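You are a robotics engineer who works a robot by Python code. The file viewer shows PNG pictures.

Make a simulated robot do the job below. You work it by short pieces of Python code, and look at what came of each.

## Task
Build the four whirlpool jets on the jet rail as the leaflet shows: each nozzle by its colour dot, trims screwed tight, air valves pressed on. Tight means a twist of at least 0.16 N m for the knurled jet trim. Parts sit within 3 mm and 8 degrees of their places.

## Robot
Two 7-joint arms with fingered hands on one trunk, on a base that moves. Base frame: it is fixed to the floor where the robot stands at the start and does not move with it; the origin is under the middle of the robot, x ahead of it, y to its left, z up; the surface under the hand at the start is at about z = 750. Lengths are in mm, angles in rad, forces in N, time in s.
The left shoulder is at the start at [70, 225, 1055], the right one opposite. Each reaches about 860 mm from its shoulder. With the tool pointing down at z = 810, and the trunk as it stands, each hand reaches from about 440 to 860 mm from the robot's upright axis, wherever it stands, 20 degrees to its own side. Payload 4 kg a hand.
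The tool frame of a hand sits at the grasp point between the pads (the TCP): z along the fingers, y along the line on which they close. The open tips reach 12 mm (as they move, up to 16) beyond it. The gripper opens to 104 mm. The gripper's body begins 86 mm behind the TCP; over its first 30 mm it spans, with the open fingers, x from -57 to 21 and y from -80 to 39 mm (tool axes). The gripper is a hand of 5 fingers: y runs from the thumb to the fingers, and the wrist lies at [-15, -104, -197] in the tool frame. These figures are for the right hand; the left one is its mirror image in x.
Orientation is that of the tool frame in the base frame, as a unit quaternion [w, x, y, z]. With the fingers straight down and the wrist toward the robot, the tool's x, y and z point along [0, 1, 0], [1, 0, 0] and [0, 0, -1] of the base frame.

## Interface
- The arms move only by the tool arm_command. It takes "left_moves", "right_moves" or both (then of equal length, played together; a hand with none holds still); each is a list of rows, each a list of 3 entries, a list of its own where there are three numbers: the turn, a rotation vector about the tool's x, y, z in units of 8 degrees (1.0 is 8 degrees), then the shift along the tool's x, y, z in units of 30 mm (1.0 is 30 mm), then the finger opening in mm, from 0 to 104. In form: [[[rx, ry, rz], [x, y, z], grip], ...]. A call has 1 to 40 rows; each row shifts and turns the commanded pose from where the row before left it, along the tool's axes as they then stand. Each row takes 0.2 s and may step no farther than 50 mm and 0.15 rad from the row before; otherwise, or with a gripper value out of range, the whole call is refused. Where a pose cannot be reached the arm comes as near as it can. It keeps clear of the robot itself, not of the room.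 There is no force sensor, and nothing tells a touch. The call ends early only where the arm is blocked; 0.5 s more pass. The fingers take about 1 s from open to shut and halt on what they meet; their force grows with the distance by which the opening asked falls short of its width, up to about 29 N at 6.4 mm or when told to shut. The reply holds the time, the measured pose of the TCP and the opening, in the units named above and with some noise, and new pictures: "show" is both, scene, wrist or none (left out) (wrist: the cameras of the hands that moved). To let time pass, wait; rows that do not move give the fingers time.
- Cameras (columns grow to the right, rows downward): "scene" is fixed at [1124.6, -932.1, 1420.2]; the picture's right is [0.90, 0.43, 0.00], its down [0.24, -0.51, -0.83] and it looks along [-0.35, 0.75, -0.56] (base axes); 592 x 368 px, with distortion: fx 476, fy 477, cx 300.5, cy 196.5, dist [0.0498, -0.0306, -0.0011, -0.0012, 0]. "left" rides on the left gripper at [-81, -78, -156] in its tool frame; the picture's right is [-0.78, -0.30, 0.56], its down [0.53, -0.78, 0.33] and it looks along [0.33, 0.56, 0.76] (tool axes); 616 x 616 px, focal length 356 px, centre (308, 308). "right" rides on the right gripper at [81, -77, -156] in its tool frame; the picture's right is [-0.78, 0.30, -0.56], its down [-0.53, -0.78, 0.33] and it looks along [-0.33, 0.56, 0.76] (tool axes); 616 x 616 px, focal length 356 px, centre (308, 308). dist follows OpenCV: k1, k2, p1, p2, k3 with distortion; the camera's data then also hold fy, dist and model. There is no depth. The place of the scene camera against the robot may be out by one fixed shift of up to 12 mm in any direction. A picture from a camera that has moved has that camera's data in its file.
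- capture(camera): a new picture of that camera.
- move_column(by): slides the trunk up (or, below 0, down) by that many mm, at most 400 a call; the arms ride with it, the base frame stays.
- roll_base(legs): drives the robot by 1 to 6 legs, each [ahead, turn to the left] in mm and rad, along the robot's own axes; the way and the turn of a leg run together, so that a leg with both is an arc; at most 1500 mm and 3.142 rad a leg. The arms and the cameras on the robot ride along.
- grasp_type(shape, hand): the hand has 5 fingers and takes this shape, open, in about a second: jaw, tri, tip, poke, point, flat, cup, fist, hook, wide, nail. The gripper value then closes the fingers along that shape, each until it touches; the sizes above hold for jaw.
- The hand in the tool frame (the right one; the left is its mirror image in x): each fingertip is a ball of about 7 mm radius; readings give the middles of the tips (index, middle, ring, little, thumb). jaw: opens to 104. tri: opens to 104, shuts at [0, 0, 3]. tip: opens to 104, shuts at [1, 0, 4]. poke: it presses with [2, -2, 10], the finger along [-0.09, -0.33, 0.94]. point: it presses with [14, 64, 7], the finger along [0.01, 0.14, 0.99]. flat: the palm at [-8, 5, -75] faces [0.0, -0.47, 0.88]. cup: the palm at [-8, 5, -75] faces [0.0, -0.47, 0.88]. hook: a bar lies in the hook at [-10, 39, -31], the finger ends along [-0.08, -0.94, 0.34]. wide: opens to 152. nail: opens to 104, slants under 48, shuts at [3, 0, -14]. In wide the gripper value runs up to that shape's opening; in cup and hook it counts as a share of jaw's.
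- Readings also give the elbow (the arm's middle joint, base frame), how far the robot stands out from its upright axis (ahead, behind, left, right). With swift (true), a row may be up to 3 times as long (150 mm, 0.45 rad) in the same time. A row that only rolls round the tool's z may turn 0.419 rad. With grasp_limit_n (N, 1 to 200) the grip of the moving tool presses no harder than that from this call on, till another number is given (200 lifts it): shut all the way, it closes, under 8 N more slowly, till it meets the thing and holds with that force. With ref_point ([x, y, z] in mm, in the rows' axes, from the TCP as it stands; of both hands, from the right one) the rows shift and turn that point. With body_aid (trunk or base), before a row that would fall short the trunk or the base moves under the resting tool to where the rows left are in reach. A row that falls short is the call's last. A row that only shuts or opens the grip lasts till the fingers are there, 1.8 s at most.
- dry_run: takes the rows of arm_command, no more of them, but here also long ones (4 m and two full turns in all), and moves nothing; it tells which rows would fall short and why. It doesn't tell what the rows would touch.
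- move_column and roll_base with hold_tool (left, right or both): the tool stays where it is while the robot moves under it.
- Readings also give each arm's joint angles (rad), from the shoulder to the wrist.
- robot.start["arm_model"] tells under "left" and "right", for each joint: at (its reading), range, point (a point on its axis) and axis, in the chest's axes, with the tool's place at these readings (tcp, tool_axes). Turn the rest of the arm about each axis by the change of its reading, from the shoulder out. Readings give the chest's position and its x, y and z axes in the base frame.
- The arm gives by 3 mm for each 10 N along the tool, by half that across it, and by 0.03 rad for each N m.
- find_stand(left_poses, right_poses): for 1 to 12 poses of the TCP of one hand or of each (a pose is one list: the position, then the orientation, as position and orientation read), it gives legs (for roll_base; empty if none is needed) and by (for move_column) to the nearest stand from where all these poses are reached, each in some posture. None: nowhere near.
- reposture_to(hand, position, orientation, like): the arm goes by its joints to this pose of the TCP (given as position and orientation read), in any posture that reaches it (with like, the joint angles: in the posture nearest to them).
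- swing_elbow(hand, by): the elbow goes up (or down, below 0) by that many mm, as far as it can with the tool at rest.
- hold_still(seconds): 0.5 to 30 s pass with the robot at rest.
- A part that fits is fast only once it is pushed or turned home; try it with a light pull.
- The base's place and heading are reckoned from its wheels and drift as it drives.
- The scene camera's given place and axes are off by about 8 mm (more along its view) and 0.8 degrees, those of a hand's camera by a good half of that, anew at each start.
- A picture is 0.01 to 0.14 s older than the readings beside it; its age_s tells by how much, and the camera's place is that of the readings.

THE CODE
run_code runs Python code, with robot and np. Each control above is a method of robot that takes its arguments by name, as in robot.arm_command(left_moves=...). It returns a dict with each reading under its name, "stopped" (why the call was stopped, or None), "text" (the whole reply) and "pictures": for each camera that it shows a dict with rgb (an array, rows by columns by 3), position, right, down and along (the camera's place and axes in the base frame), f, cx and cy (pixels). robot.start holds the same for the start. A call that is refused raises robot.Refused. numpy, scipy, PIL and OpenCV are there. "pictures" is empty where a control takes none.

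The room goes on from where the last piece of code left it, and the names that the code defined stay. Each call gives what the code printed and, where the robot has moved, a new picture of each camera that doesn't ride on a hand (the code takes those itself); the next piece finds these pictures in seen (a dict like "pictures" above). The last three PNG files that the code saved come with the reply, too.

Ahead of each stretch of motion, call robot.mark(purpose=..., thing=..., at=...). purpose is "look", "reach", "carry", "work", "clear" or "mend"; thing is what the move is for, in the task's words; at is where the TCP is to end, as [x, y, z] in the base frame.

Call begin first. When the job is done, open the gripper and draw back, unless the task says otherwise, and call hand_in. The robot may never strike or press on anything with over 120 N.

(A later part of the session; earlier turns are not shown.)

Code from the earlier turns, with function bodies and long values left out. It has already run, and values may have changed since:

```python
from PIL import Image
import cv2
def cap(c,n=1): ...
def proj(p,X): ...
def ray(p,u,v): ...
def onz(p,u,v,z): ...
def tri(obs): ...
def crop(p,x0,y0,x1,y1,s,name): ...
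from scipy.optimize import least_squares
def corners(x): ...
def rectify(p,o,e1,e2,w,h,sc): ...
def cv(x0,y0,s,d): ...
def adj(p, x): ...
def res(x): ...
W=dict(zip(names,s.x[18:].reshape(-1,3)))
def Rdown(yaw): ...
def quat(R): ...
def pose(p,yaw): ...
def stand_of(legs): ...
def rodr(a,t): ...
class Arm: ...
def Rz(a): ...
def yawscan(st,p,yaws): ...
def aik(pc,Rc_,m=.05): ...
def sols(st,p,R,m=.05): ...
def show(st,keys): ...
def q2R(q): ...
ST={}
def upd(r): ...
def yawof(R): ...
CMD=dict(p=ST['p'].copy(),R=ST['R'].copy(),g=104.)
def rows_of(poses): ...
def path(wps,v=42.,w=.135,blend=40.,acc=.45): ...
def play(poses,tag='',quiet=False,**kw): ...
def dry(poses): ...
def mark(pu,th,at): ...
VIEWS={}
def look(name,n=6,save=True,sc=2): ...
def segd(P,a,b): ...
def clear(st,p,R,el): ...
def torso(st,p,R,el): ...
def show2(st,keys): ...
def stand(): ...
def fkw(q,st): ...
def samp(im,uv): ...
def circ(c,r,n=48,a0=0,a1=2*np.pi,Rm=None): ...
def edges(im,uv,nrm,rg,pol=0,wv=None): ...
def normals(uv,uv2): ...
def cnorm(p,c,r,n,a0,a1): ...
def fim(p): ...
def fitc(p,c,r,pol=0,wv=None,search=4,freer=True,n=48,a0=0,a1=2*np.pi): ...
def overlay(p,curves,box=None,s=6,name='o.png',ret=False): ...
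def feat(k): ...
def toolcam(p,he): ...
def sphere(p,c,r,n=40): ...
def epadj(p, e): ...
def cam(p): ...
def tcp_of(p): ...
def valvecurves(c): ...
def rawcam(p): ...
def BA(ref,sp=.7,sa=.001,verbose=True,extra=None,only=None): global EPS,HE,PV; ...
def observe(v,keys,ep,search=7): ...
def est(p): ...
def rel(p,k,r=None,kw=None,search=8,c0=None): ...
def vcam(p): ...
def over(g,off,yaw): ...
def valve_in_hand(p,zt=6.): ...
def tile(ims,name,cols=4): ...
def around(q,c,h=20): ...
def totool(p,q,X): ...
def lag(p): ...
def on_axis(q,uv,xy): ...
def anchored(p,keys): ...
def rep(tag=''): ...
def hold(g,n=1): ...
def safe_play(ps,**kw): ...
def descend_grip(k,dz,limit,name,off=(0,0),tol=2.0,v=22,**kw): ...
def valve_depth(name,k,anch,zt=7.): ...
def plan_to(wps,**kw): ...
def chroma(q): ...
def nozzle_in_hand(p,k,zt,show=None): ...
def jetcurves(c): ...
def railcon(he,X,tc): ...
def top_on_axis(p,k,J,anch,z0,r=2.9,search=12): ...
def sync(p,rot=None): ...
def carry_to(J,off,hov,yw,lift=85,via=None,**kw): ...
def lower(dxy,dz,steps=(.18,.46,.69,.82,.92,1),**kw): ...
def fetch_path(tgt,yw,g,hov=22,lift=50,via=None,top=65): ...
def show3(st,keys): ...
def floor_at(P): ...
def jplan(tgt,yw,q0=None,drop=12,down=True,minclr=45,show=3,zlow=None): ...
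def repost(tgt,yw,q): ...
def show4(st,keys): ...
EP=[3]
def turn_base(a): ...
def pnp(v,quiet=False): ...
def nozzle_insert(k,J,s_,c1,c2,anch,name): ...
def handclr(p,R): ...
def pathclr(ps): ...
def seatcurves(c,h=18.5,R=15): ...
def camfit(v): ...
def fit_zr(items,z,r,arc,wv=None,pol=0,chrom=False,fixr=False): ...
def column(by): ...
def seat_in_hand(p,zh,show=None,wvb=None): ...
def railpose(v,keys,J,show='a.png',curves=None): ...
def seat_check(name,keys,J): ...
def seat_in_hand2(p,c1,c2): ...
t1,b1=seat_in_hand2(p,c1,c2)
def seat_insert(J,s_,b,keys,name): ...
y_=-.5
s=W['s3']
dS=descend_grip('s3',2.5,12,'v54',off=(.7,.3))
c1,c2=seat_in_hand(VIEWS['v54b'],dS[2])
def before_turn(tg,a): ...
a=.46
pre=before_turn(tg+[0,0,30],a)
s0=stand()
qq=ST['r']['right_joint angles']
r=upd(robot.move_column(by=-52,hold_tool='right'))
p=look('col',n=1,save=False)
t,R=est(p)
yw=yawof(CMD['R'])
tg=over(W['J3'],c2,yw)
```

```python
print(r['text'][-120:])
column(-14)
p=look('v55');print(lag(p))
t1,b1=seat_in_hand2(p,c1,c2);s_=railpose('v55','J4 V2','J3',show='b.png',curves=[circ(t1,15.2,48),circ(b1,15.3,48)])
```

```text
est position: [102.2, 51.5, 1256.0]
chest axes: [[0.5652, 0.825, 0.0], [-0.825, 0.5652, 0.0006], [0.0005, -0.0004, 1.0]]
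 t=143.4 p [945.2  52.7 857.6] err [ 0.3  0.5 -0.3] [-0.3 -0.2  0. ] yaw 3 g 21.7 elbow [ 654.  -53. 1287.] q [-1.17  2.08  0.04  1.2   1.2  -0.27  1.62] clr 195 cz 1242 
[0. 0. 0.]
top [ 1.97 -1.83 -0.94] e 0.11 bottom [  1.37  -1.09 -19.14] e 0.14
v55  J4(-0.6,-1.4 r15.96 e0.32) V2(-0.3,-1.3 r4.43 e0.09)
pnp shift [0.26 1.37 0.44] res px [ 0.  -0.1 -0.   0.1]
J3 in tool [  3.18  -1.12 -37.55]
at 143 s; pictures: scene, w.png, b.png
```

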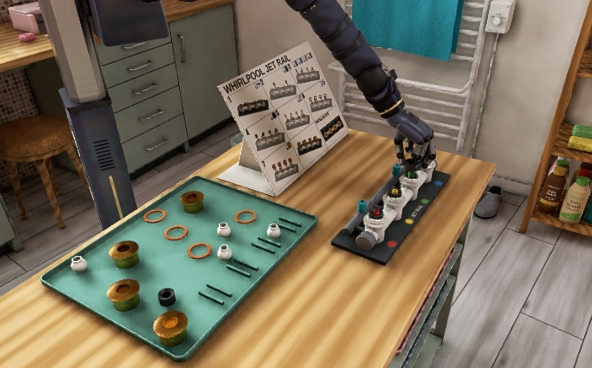

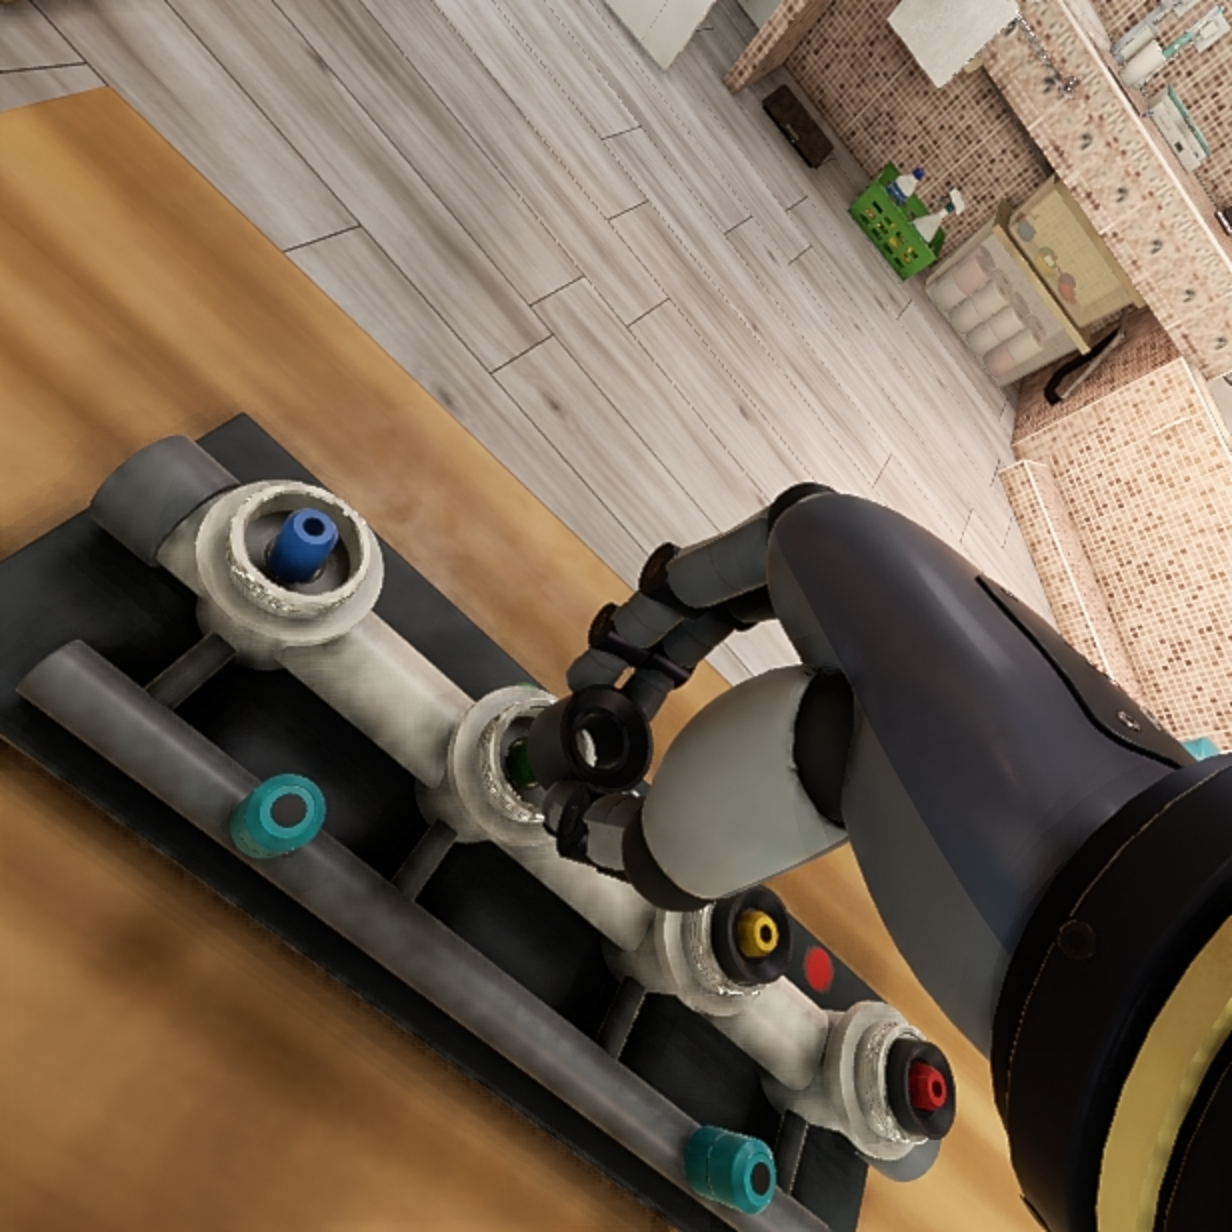

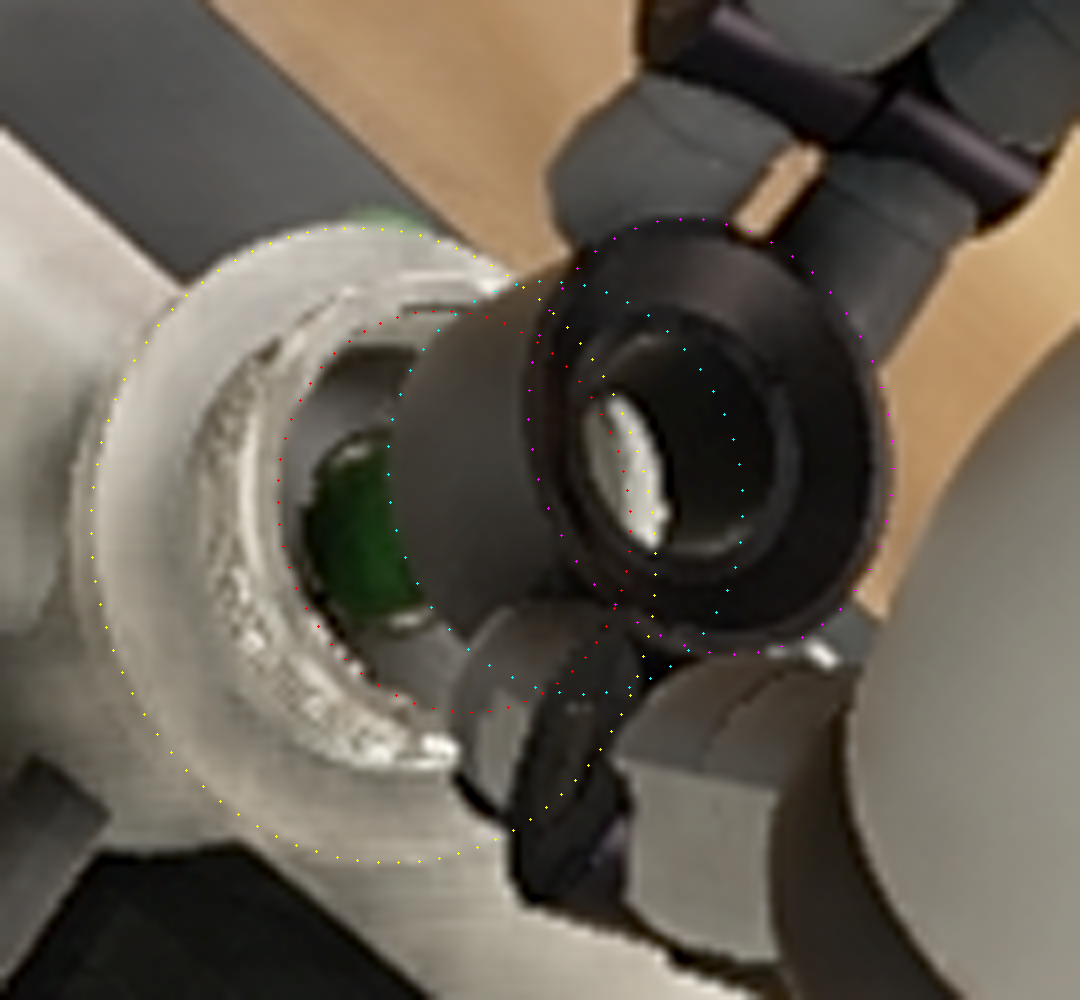

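```python
t=CMD['p']+Rz(yw)@[1.8,0,3];print(dry([(t,CMD['R'],0)]))
play([(t,CMD['R'],0)])
p=look('v56',save=False);s_=railpose('v56','J4 V2','J3',show=None)
if np.linalg.norm((s_-b1)[:2])<1.6:
    column(float(s_[2]+14))
    p=look('v57',save=False);s2=railpose('v57','J4 V2','J3',show='b.png')
```

```text
every row is in reach
right fingertips at the last pose, as now bent (base frame): [[963.0, 64.0, 857.0], [964.0, 47.0, 857.0], [944.0, 29.0, 926.0], [943.0, 17.0, 931.0], [927.0, 53.0, 858.0]]
 t=144.2 p [947.3  53.1 860.4] err [ 0.7  0.8 -0.5] [-0.2 -0.2  0. ] yaw 3 g 21.7 elbow [ 651.  -53. 1287.] q [-1.16  2.08  0.03  1.2   1.24 -0.26  1.59] clr 195 cz 1242 
v56  J4(-1.4,-0.5 r15.90 e0.22) V2(-1.0,-0.4 r4.44 e0.08)
pnp shift [0.98 0.49 0.52] res px [ 0.  -0.1 -0.   0.1]
J3 in tool [  0.53  -1.08 -40.76]
 t=145.2 p [947.5  52.9 834.3] err [-0.   0.4 -1. ] [-0.3 -0.2  0. ] yaw 3 g 21.9 elbow [ 655.  -50. 1260.] q [-1.17  2.09  0.03  1.19  1.24 -0.26  1.6 ] clr 170 cz 1217 
v57  J4(-0.9,-0.7 r15.86 e0.25) V2(-0.3,-0.6 r4.44 e0.10)
pnp shift [0.23 0.79 0.84] res px [ 0.1 -0.1 -0.1  0.1]
J3 in tool [  0.71  -0.77 -15.3 ]
at 145 s; pictures: scene, b.png
```

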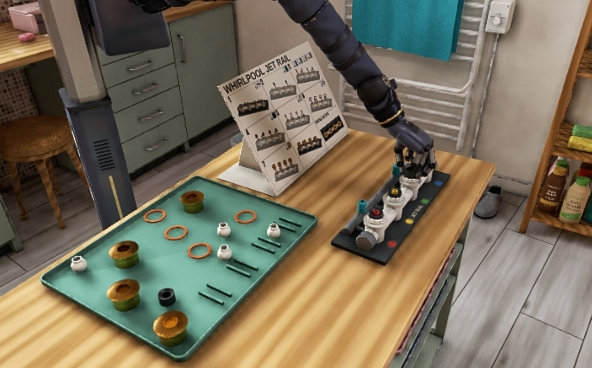

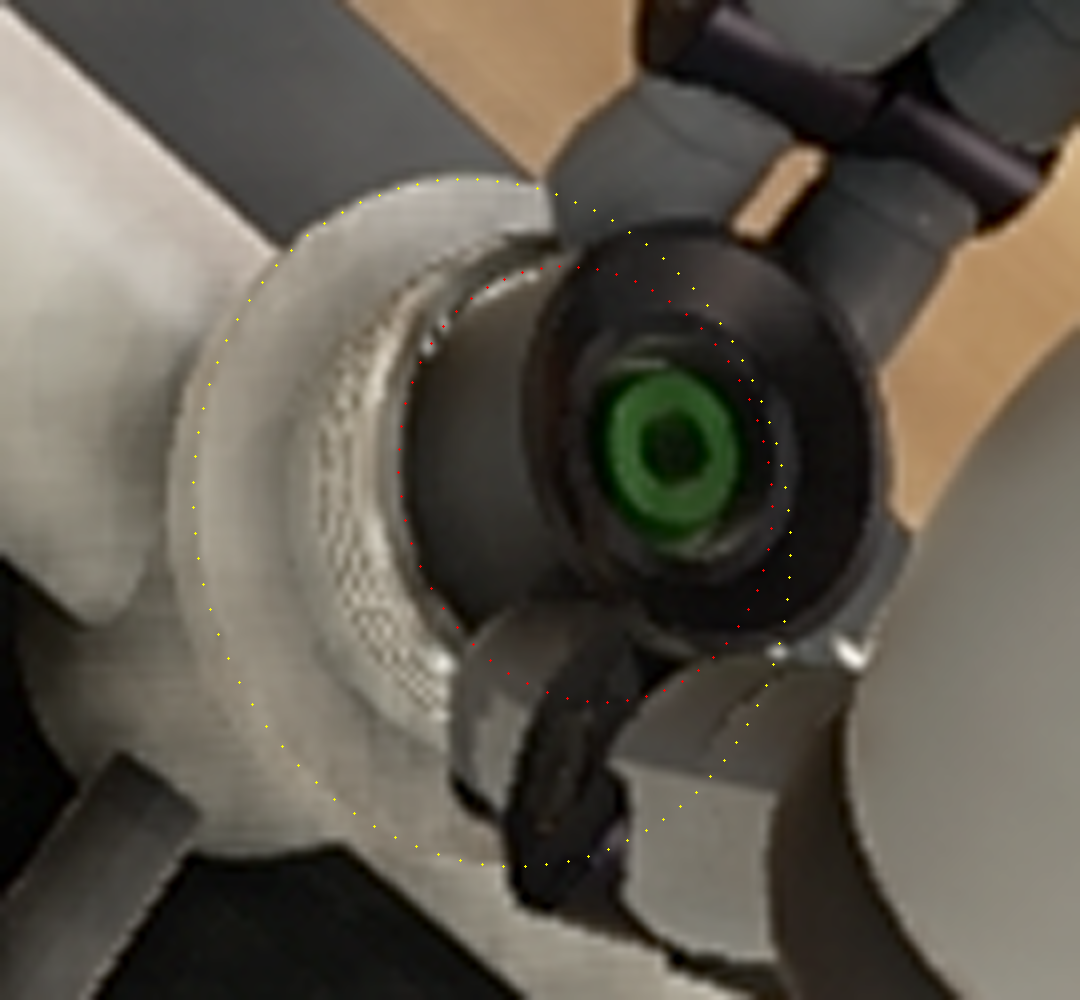

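```python
mark('clear','black seat',CMD['p']+[0,0,40]);play(hold(40),quiet=True);p=seat_check('v58','J4 V2','J3');Image.open('a.png').save('b.png')
sync(p);mark('reach','black seat',W['s4']+[0,0,2])
t=CMD['p'].copy();y_=-.1;s=W['s4']
wp=[(t+[0,0,45],yw,40),([790,-200,872],-.1,40),(s+[8,12,62],y_,40),(s+[0,0,38],y_,40)]
print(dry(path(wp+[(s+[0,0,2],y_,40)],blend=35)))
play(plan_to(wp,blend=35))
p=look('v59');print(lag(p),rel(p,'s4'))
```

```text
v58  J4(-1.4,-1.0 r15.83 e0.22) V2(-0.8,-0.9 r4.45 e0.07)
pnp shift [0.69 1.04 0.87] res px [ 0.1 -0.1 -0.1  0.1]
J3 in tool [  0.39  -0.87 -14.53]
every row is in reach
right fingertips at the last pose, as now bent (base frame): [[646.0, -461.0, 769.0], [644.0, -478.0, 769.0], [609.0, -491.0, 831.0], [606.0, -503.0, 836.0], [590.0, -465.0, 769.0]]
 t=150.8 p [ 615.5 -468.2  806.8] err [-2.7  0.4  0.4] [-0.3 -0.2 -0. ] yaw -6 g 38.7 elbow [ 330. -348. 1227.] q [ 1.48  2.57 -2.42  1.3  -0.08  0.28  1.75] clr 209 cz 1216 
[-2.97  0.78  1.16] (array([ 618.31, -468.55,  768.4 ]), array([ 621.28, -469.33,  767.25]), np.float64(7.7275660326477995), np.float64(0.11240529249565889))
at 151 s; pictures: scene, a.png, b.png, w.png
```

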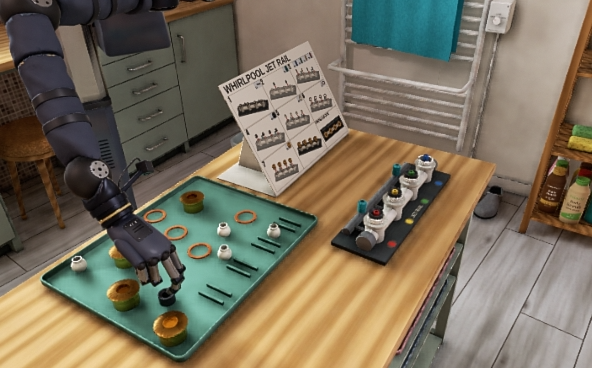

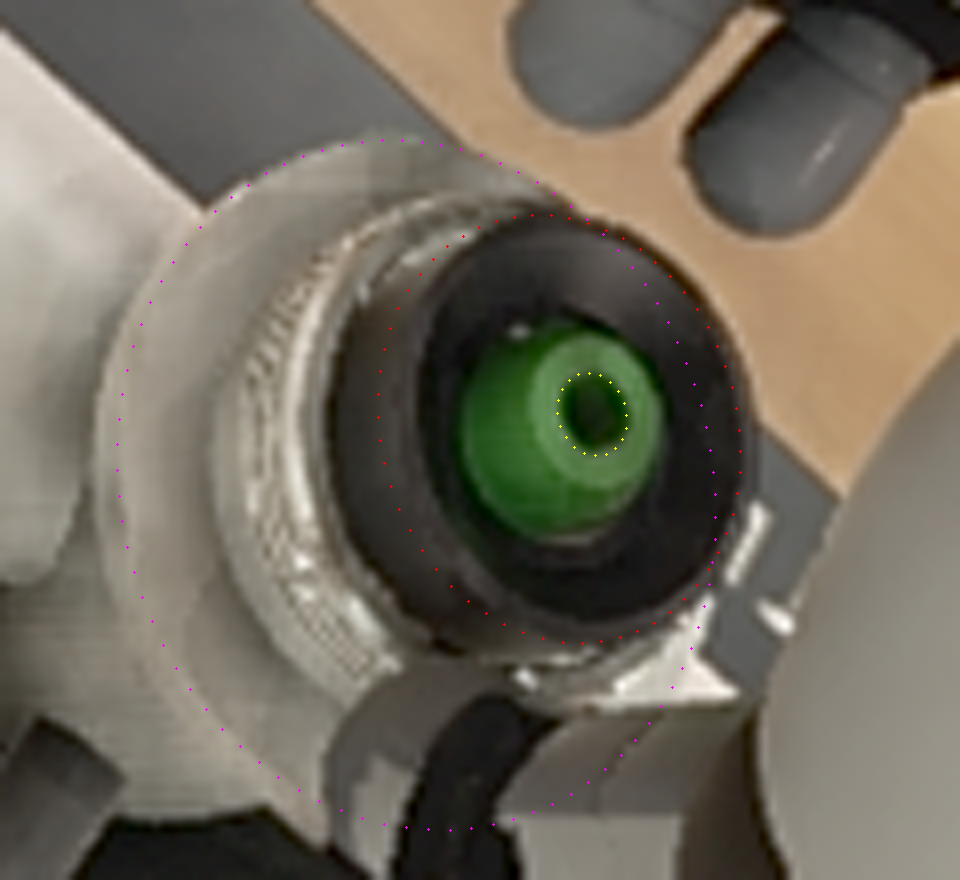

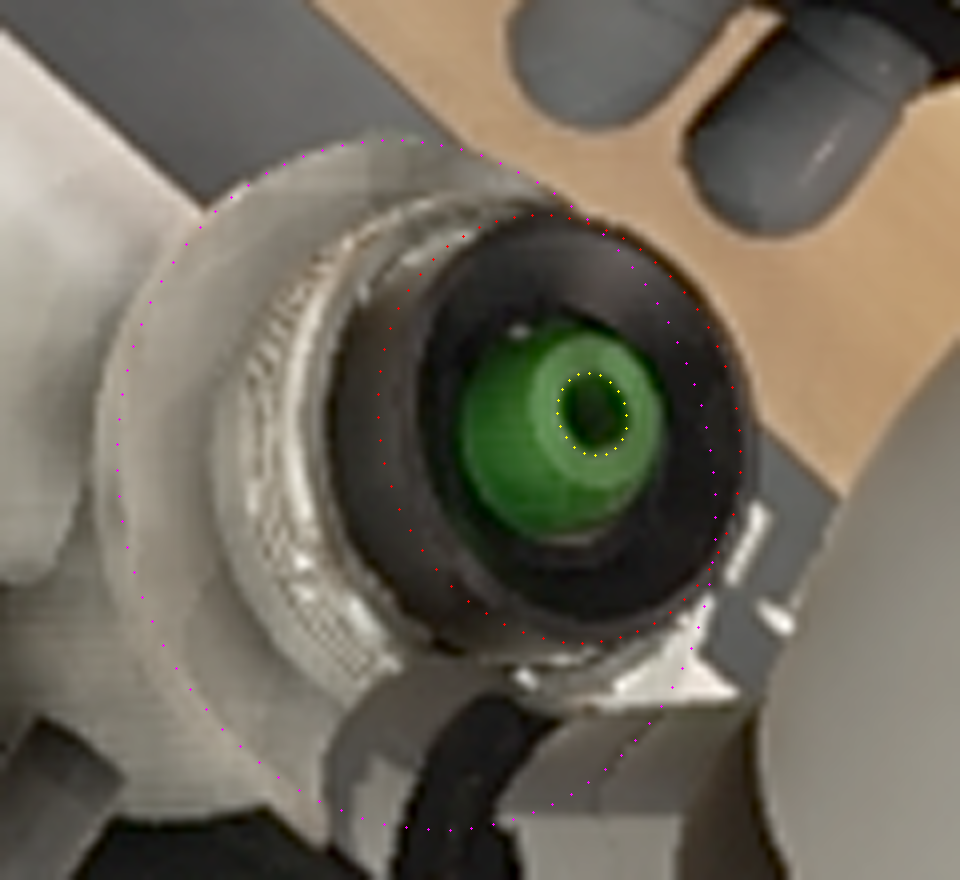

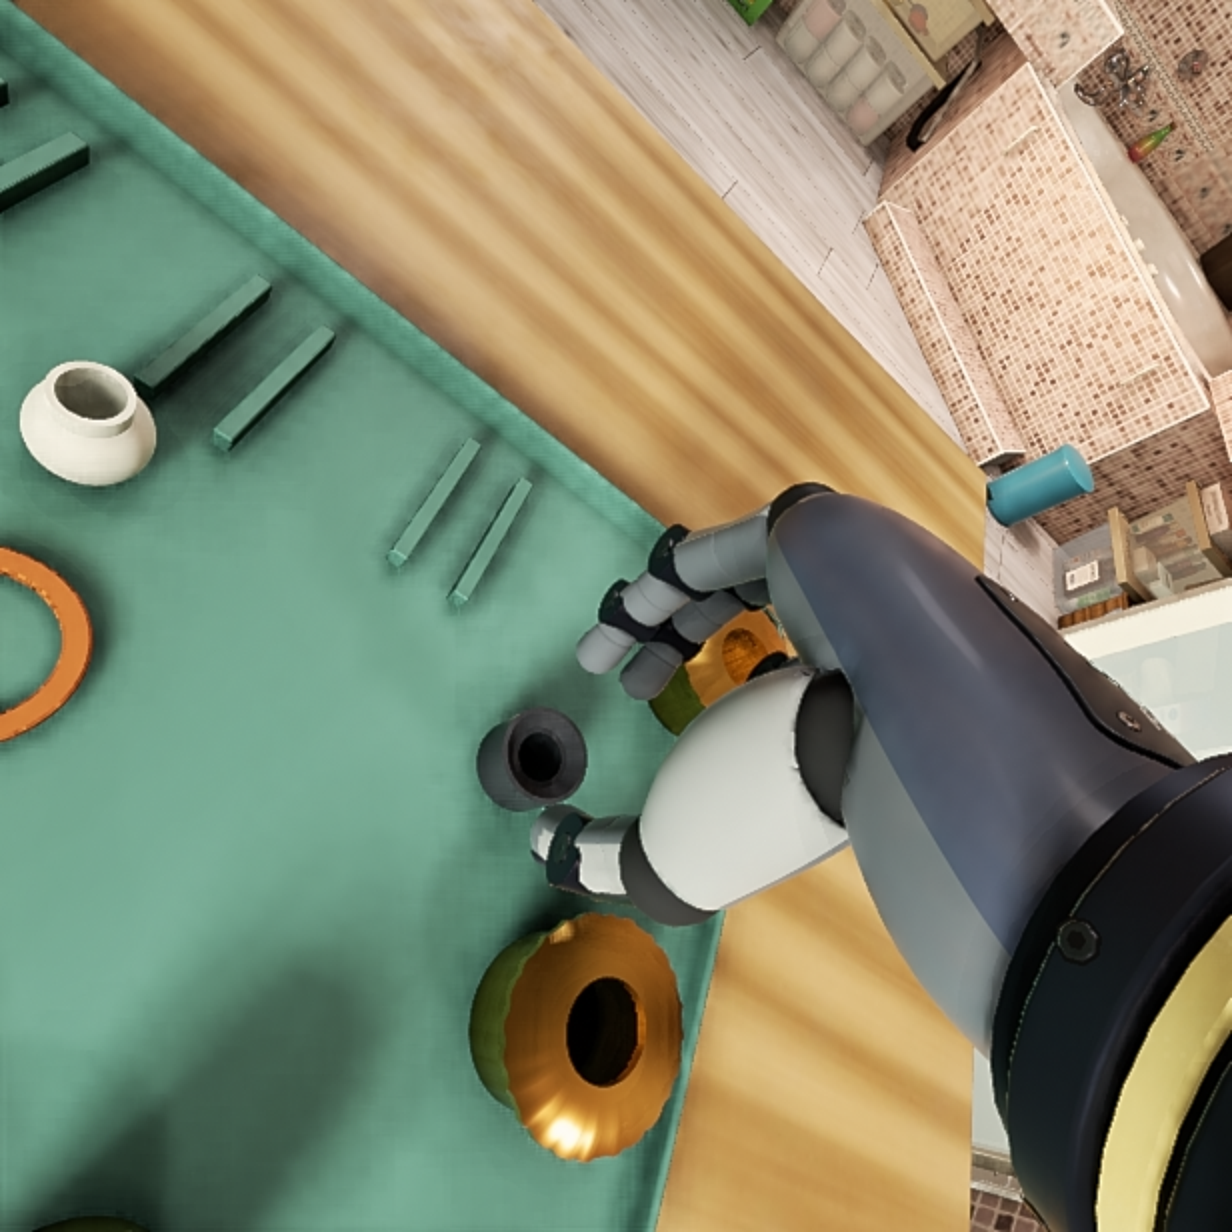

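```python
observe('v59','s4 b3 t3',EP[0])
dS=descend_grip('s4',2,12,'v60',off=(.7,.3))
c1,c2=seat_in_hand(VIEWS['v60b'],dS[2]);assert np.linalg.norm((c1-c2)[:2])<1.5
def carry_plan(wps,deeper=30,**kw):
    """plan, and make sure that the way on down to the seat is in reach too"""
    ps=path(wps,**kw);p,R,g=ps[-1];ext=ps+[(p-[0,0,deeper/2],R,g),(p-[0,0,deeper],R,g)];txt=dry(ext)
    if not txt.startswith('every row'): print(txt);return None
    return ps
yw=.15;mark('carry','black seat',W['J4']+[0,0,13])
t=CMD['p'].copy();tg=over(W['J4'],c2,yw)
ps=carry_plan([(t+[0,0,75],y_,0),([820,-150,875],0,0),(tg+[-6,-12,36],yw,0),(tg+[0,0,15],yw,0)],blend=35)
if ps:
    play(ps);p=look('v61',save=False);print(lag(p))
    t1,b1=seat_in_hand2(p,c1,c2);s_=railpose('v61','J4 V2','J4',show='b.png',curves=[circ(t1,15.2,48),circ(b1,15.3,48)])
```

```text
v59  s4(0.1,0.1 r7.73 e0.11) b3(0.2,0.4 r7.27 e0.08) t3(2.1,-1.6 r12.71 e0.08)
part in tool frame [-1.05  0.65 -2.97] r 7.74 e 0.08 lag [-1.16 -0.91  2.13]
 t=152.9 p [ 618.8 -470.5  771.2] err [-1.8 -0.9  2. ] [-0.3 -0.1 -0. ] yaw -6 g 24.6 elbow [ 337. -345. 1192.] q [ 1.6   2.54 -2.48  1.2  -0.09  0.29  1.72] clr 204 cz 1215 
[[9.3, 18.4, 3.8], [-8.5, 17.6, 3.7], [-24.4, -7.2, -57.7], [-36.3, -8.1, -63.8], [-0.4, -19.3, 3.0]]
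hole [ 1.97  0.61 -2.97] r 7.74 e 0.11 bottom [  1.69   0.5  -17.77] e 0.06
 t=157.4 p [961.1 146.7 853.9] err [ 0.3 -0.1  0.2] [-0.4 -0.1  0. ] yaw 9 g 24.4 elbow [ 627.  -85. 1098.] q [ 0.7   1.1  -0.71  1.05  0.78 -0.95  0.81] clr 72 cz 1213 
[-0.61 -0.37  0.16]
top [ 3.18 -0.55  0.43] e 0.11 bottom [  2.54   0.01 -17.77] e 0.12
v61  J4(-1.1,-1.1 r16.42 e0.16) V2(-1.1,-0.7 r4.39 e0.09)
pnp shift [0.81 0.91 0.25] res px [-0.1 -0.1  0.1  0. ]
J4 in tool [  1.26   0.08 -33.2 ]
at 157 s; pictures: scene, a.png, b.png
```

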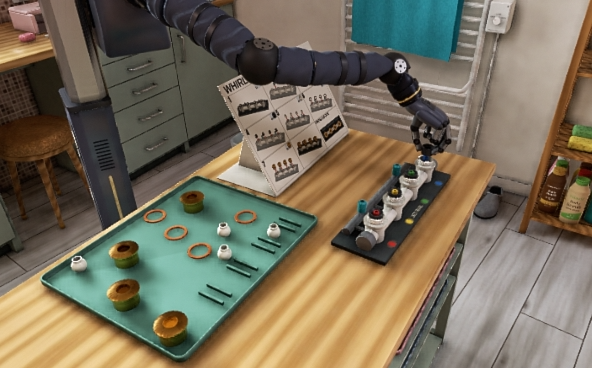

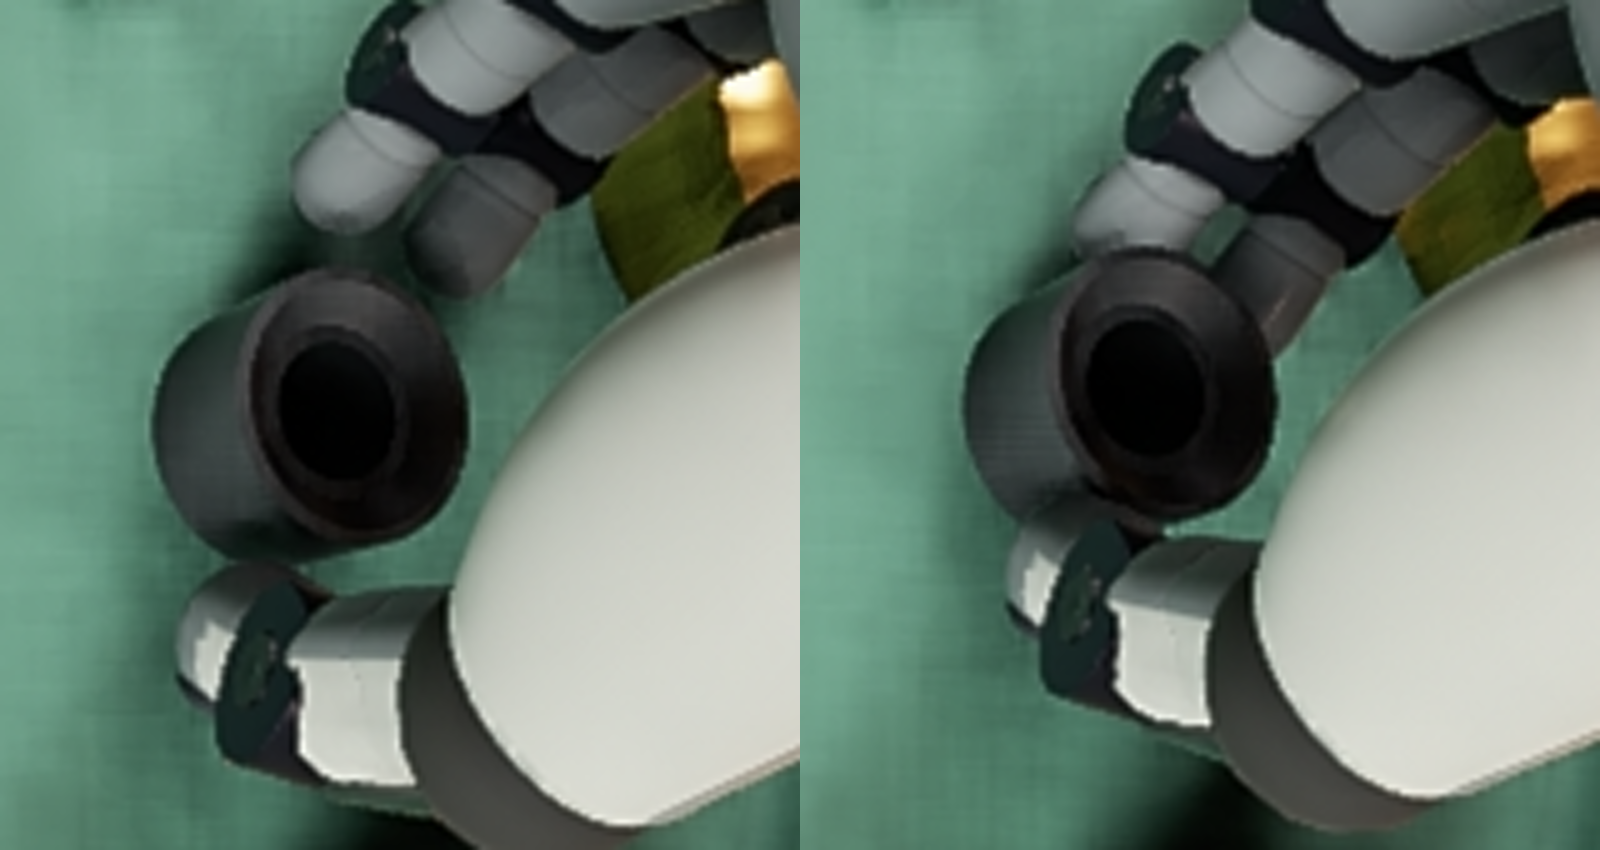

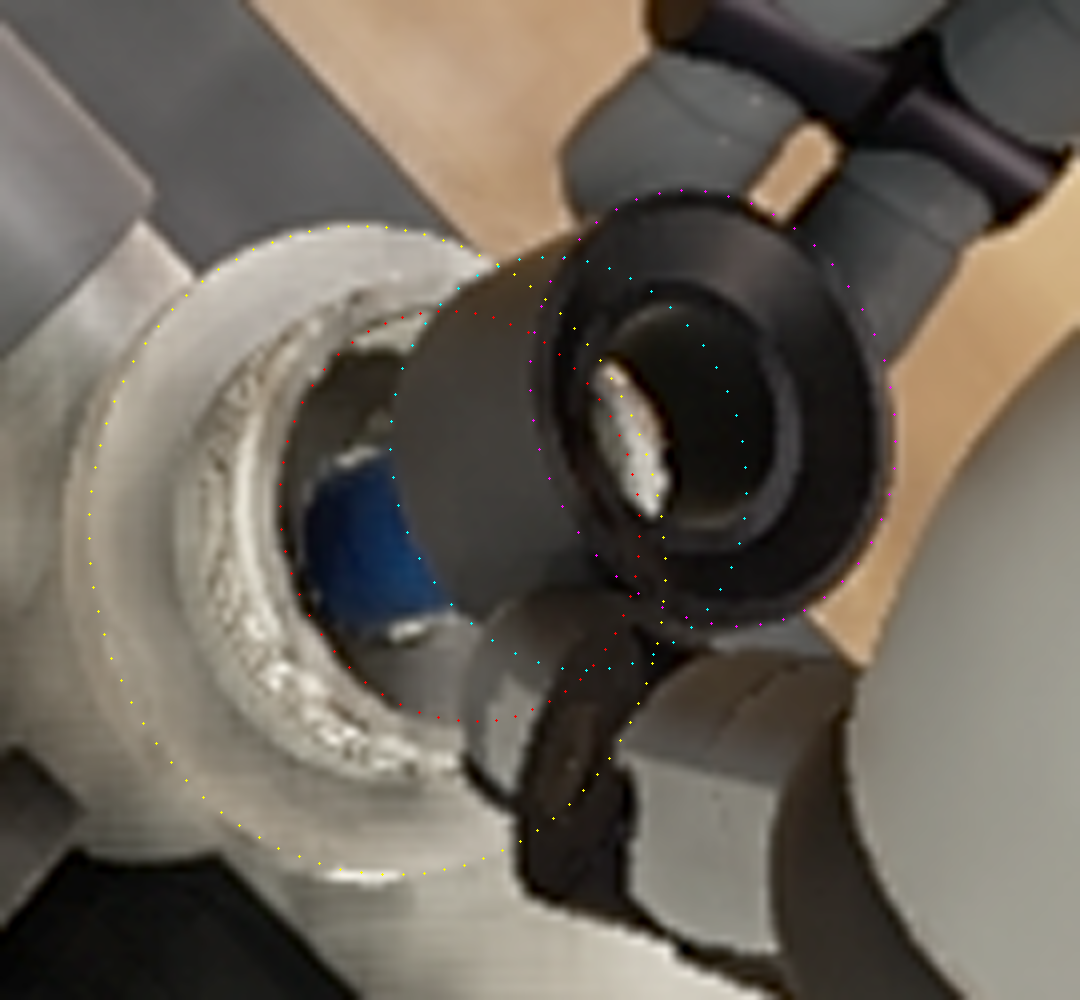

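```python
p=seat_insert('J4',s_-[0,0,-.7],np.array([2.2,.2,0]),'V2','v62')
```

```text
t=158.9 p [960.8 146.1 836.3] err [ 0.9 -0.4  2.3] [-0.3 -0.3  0. ] yaw 9 g 23.3 elbow [ 628.  -80. 1094.] q [ 0.68  1.08 -0.71  1.02  0.76 -0.91  0.82] clr 69 cz 1213 
lag change [ 0.7  -0.68  2.25]
v62a  V2(-0.3,-1.3 r4.45 e0.08)
pnp shift [ 0.29  1.23 -0.07] res px [-0. -0.]
J4 in tool [  2.13   0.58 -15.42]
v62b  V2(-0.6,-1.3 r4.41 e0.10)
pnp shift [ 0.56  1.24 -0.07] res px [-0. -0.]
J4 in tool [  1.96   0.61 -13.77]
at 160 s; pictures: scene, b.png, a.png
```

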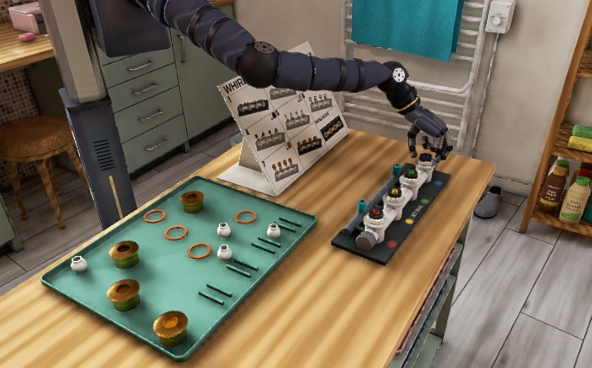

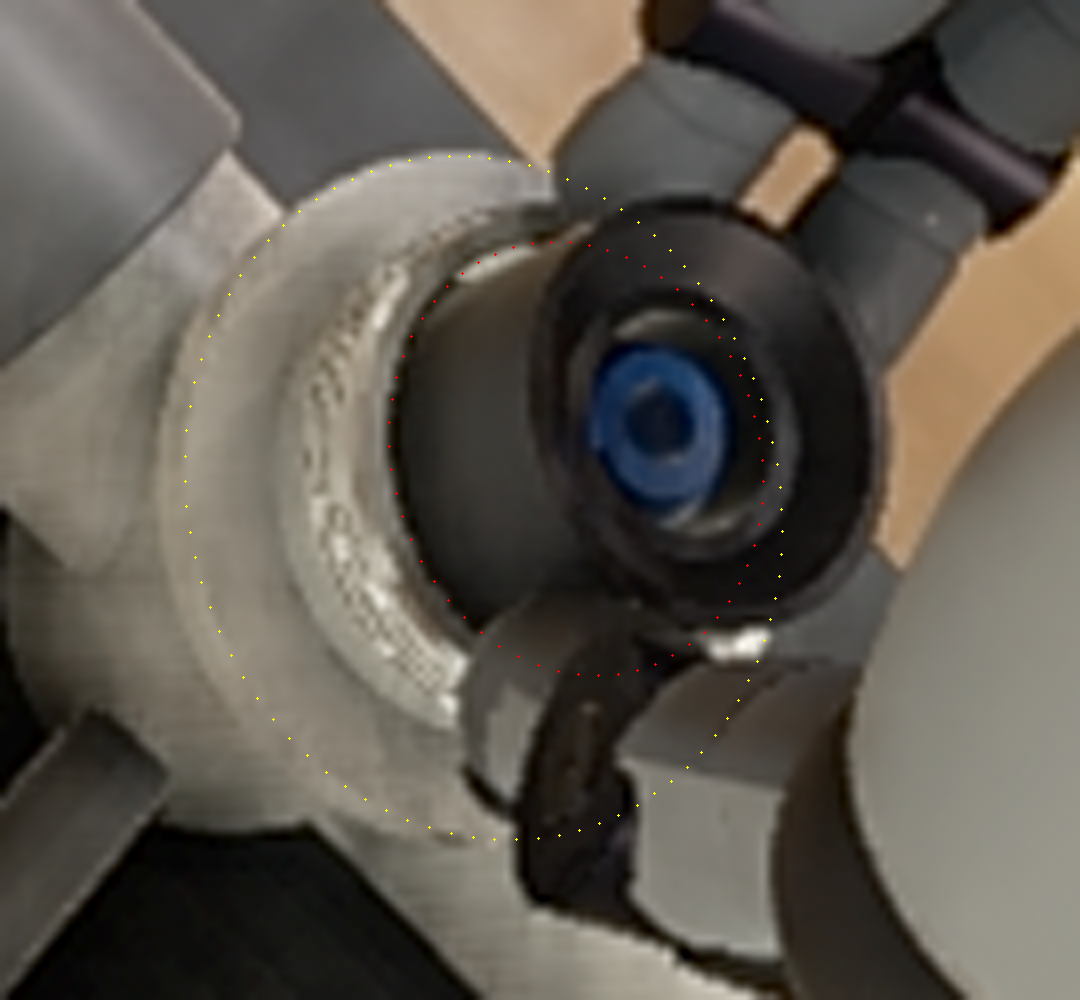

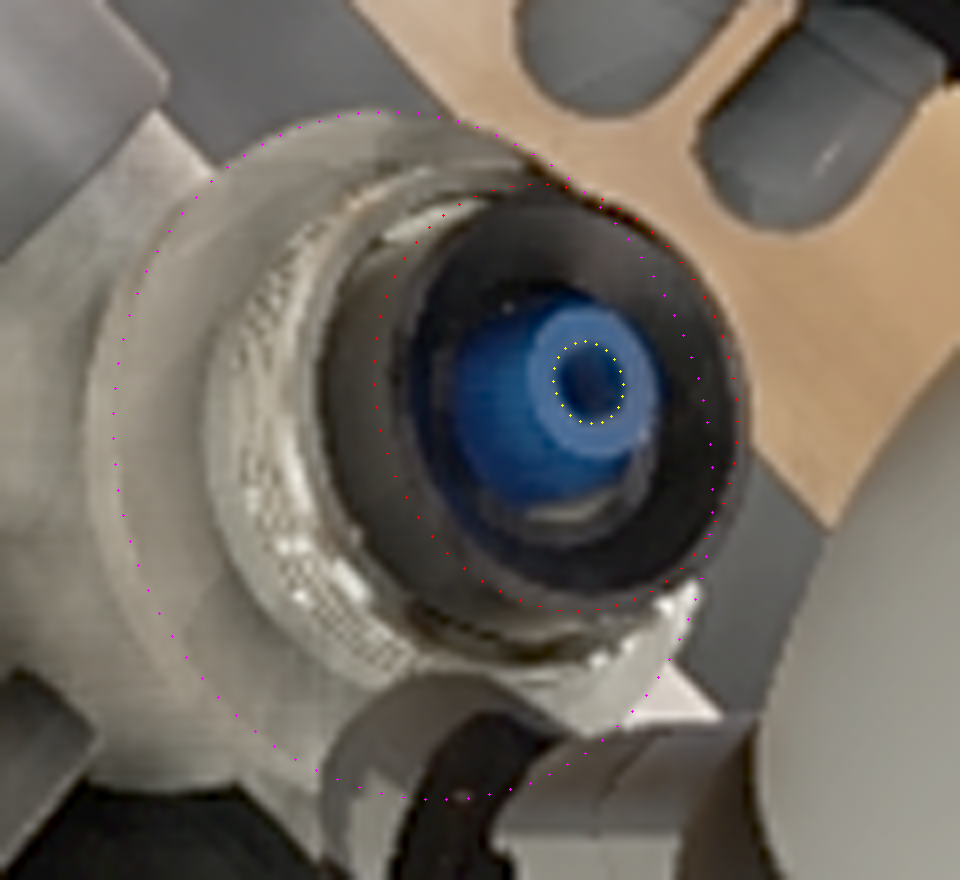

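```python
q=camfit('v1');im=rectify(q,np.array([770.,-140,757]),np.array([0,-1.,0]),np.array([-1.,0,0]),260,220,5)
q=pnp('v59');im2=rectify(q,np.array([770.,-240,757]),np.array([0,-1.,0]),np.array([-1.,0,0]),160,220,5)
for I,y0 in((im,-140),(im2,-240)):
    for g in range(0,260,20): cv2.line(I,(g*5,0),(g*5,10),(255,0,0),1);cv2.putText(I,str(y0-g),(g*5,22),0,.45,(255,255,0));cv2.line(I,(0,g*5),(10,g*5),(255,0,0),1);cv2.putText(I,str(770-g),(12,g*5+4),0,.45,(255,255,0))
    for k in ['b1','b2','b3']: c=W[k];cv2.circle(I,(int((y0-c[1])*5),int((770-c[0])*5)),int(15*5),(255,0,255),1)
Image.fromarray(np.hstack([im,im2])).save('a.png')
```

```text
pnp shift [-0.59  1.2  -0.42] res px [ 1.  -1.6  0.   0.5 -0.9  0.8]
at 160 s; pictures: none, as the robot has not moved
```

View /workdir/runs/start0/a.png

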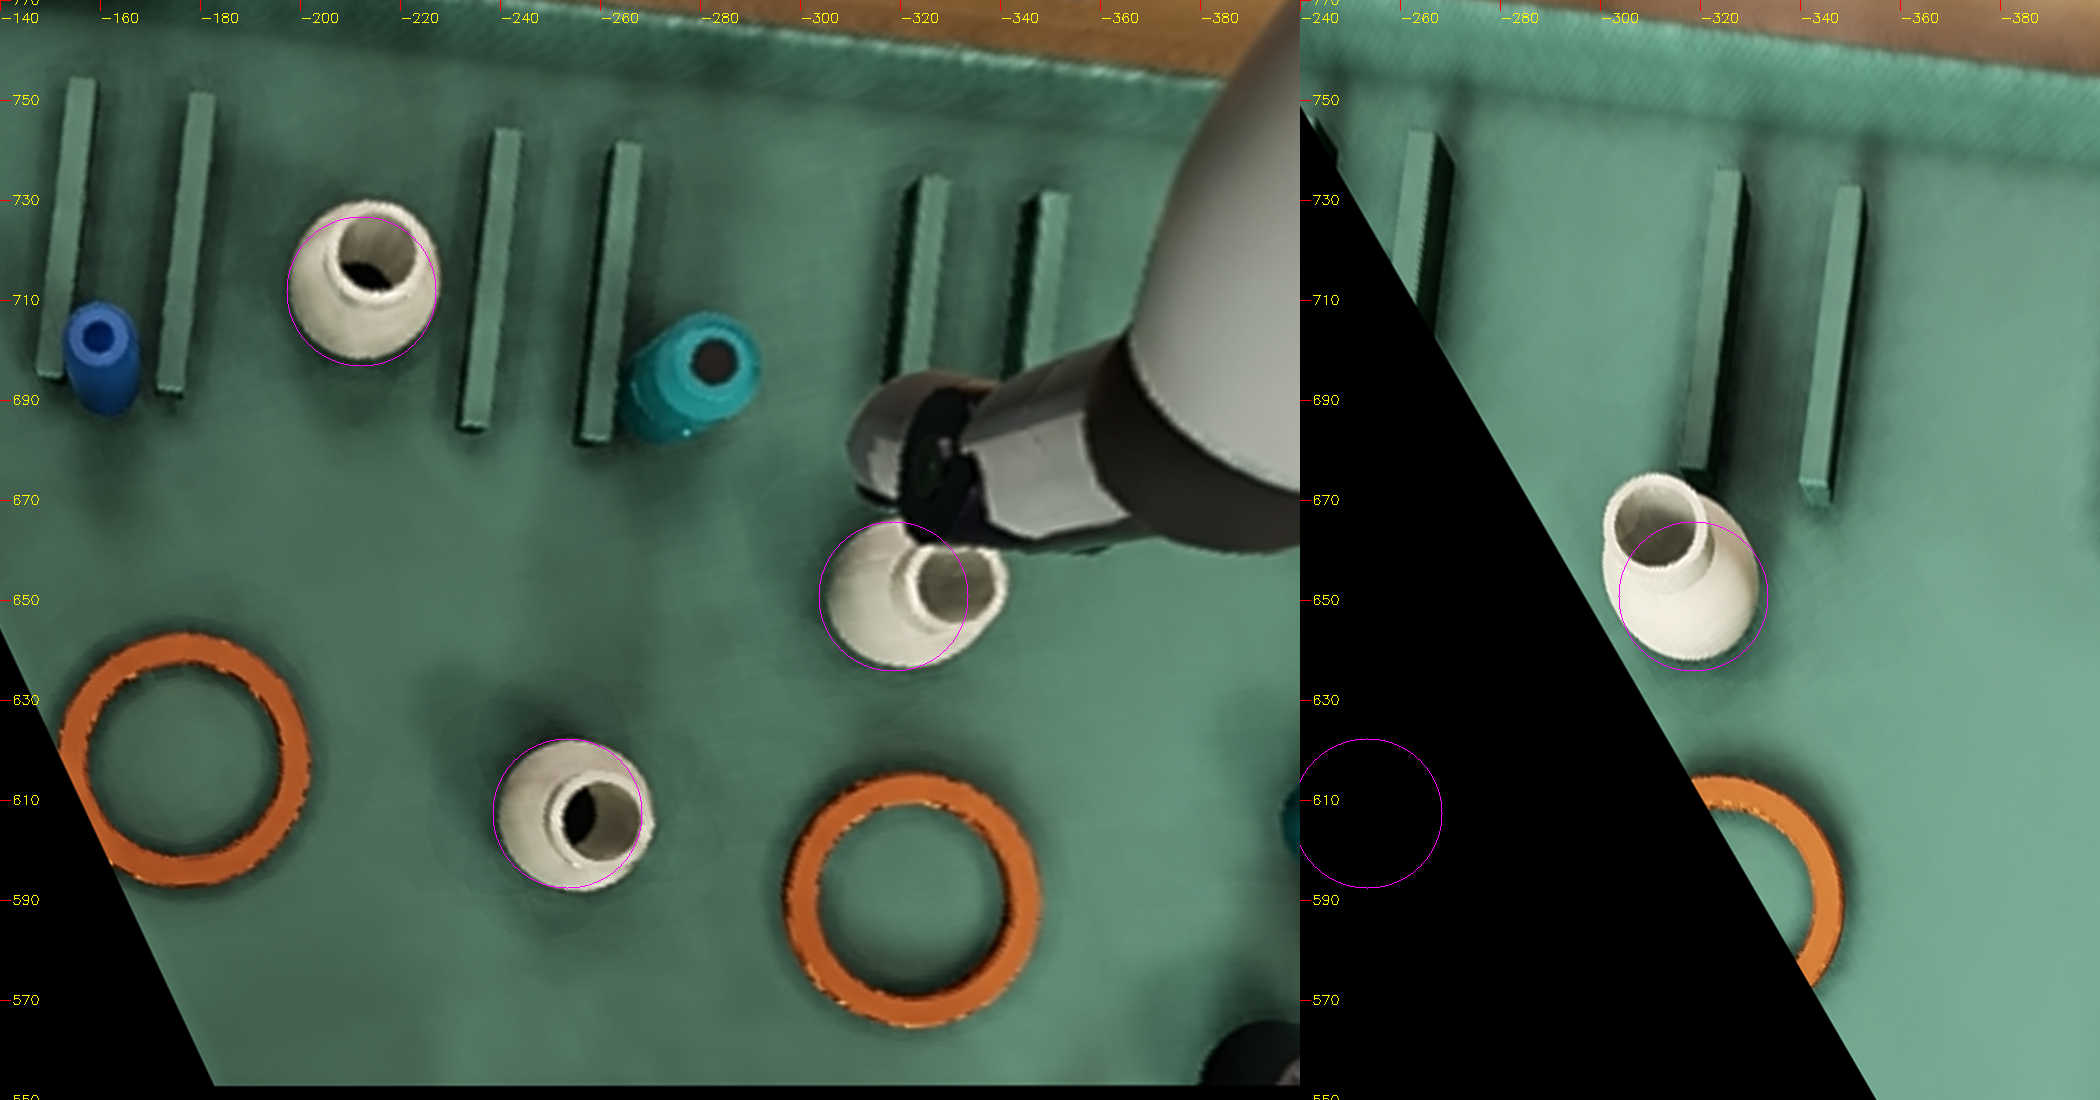

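```python
sync(p);mark('reach','white eyeball',W['b1']+[0,0,-11])
t=CMD['p'].copy();y_=-.12;s=W['b1']
ps=carry_plan([(t+[0,0,45],yw,42),([810,-110,870],0,42),(s+[8,6,50],y_,42),(s+[0,0,20],y_,42)],blend=35);print(pathclr(ps));assert pathclr(ps)>25
play(ps)
p=look('v63',save=False);print(lag(p),rel(p,'b1'))
dB=descend_grip('b1',-11,7,'v64',off=(1,.3))
def ball_in_hand(p,zt,show=None,c0=None):
    q=vcam(p);c,r,e=fitc(q,[1,0,zt] if c0 is None else c0,7.3,search=8,pol=1)
    # sphere: left half of the outline
    cs=c-[0,0,16.]
    for rg in (2.5,1.5):
        S=proj(q,sphere(q,cs,14.7,72));u0=proj(q,cs)[0];nr=(S-u0)/np.linalg.norm(S-u0,axis=1)[:,None];m=(nr[:,0]<.1)&(nr[:,1]<.55)
        d,g=edges(q['fim'],S[m],nr[m],rg);E=S[m]+d[:,None]*nr[m]
        s=least_squares(lambda x:((proj(q,sphere(q,[x[0],x[1],cs[2]],14.7,72))[m]-E)*nr[m]).sum(1),cs[:2],loss='cauchy',f_scale=.3);cs[:2]=s.x
    print('neck',c,'r %.2f e %.2f'%(r,e),'centre',cs,'e %.2f'%np.median(np.abs(s.fun)),'tilt',np.degrees((c-cs)[:2]/16))
    if show: overlay(q,[circ(c,7.3,24),sphere(q,cs,14.7)],box=[245,315,355,425],s=8,name=show)
    return c,cs
ball_in_hand(VIEWS['v64a'],dB[2]);c1,c2=ball_in_hand(VIEWS['v64b'],dB[2],'b.png')
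```

```text
89.88006964144239
 t=163.9 p [ 709.6 -210.8  801. ] err [-2.   1.5  0.6] [-0.2 -0.3  0.2] yaw -7 g 42.3 elbow [ 511. -283. 1284.] q [ 0.93  2.04 -2.15  1.91 -0.18 -0.51  2.47] clr 85 cz 1215 
[-1.86  1.7   1.26] (array([ 710.97, -212.72,  780.35]), array([ 712.84, -214.42,  779.09]), np.float64(7.250551486843499), np.float64(0.08964897794697826))
part in tool frame [-0.23 -0.44 10.73] r 7.30 e 0.11 lag [0.54 2.03 1.54]
 t=166.2 p [ 711.6 -212.7  768.5] err [-0.2  1.9  0.4] [-0.2 -0.3  0.2] yaw -7 g 21.4 elbow [ 526. -274. 1261.] q [ 1.01  1.95 -2.29  1.83 -0.27 -0.54  2.59] clr 73 cz 1215 
[[9.4, 16.2, 3.9], [-9.4, 15.0, 4.1], [-24.4, -6.8, -55.8], [-35.8, -8.6, -63.2], [-0.5, -21.7, 2.7]]
neck [-0.17 -0.48 10.73] r 7.28 e 0.11 centre [-0.56 -0.38 -5.27] e 0.20 tilt [ 1.42 -0.33]
neck [ 0.38 -0.02 10.73] r 7.31 e 0.15 centre [-0.23 -0.09 -5.27] e 0.16 tilt [2.19 0.28]
at 166 s; pictures: scene, a.png, b.png
```

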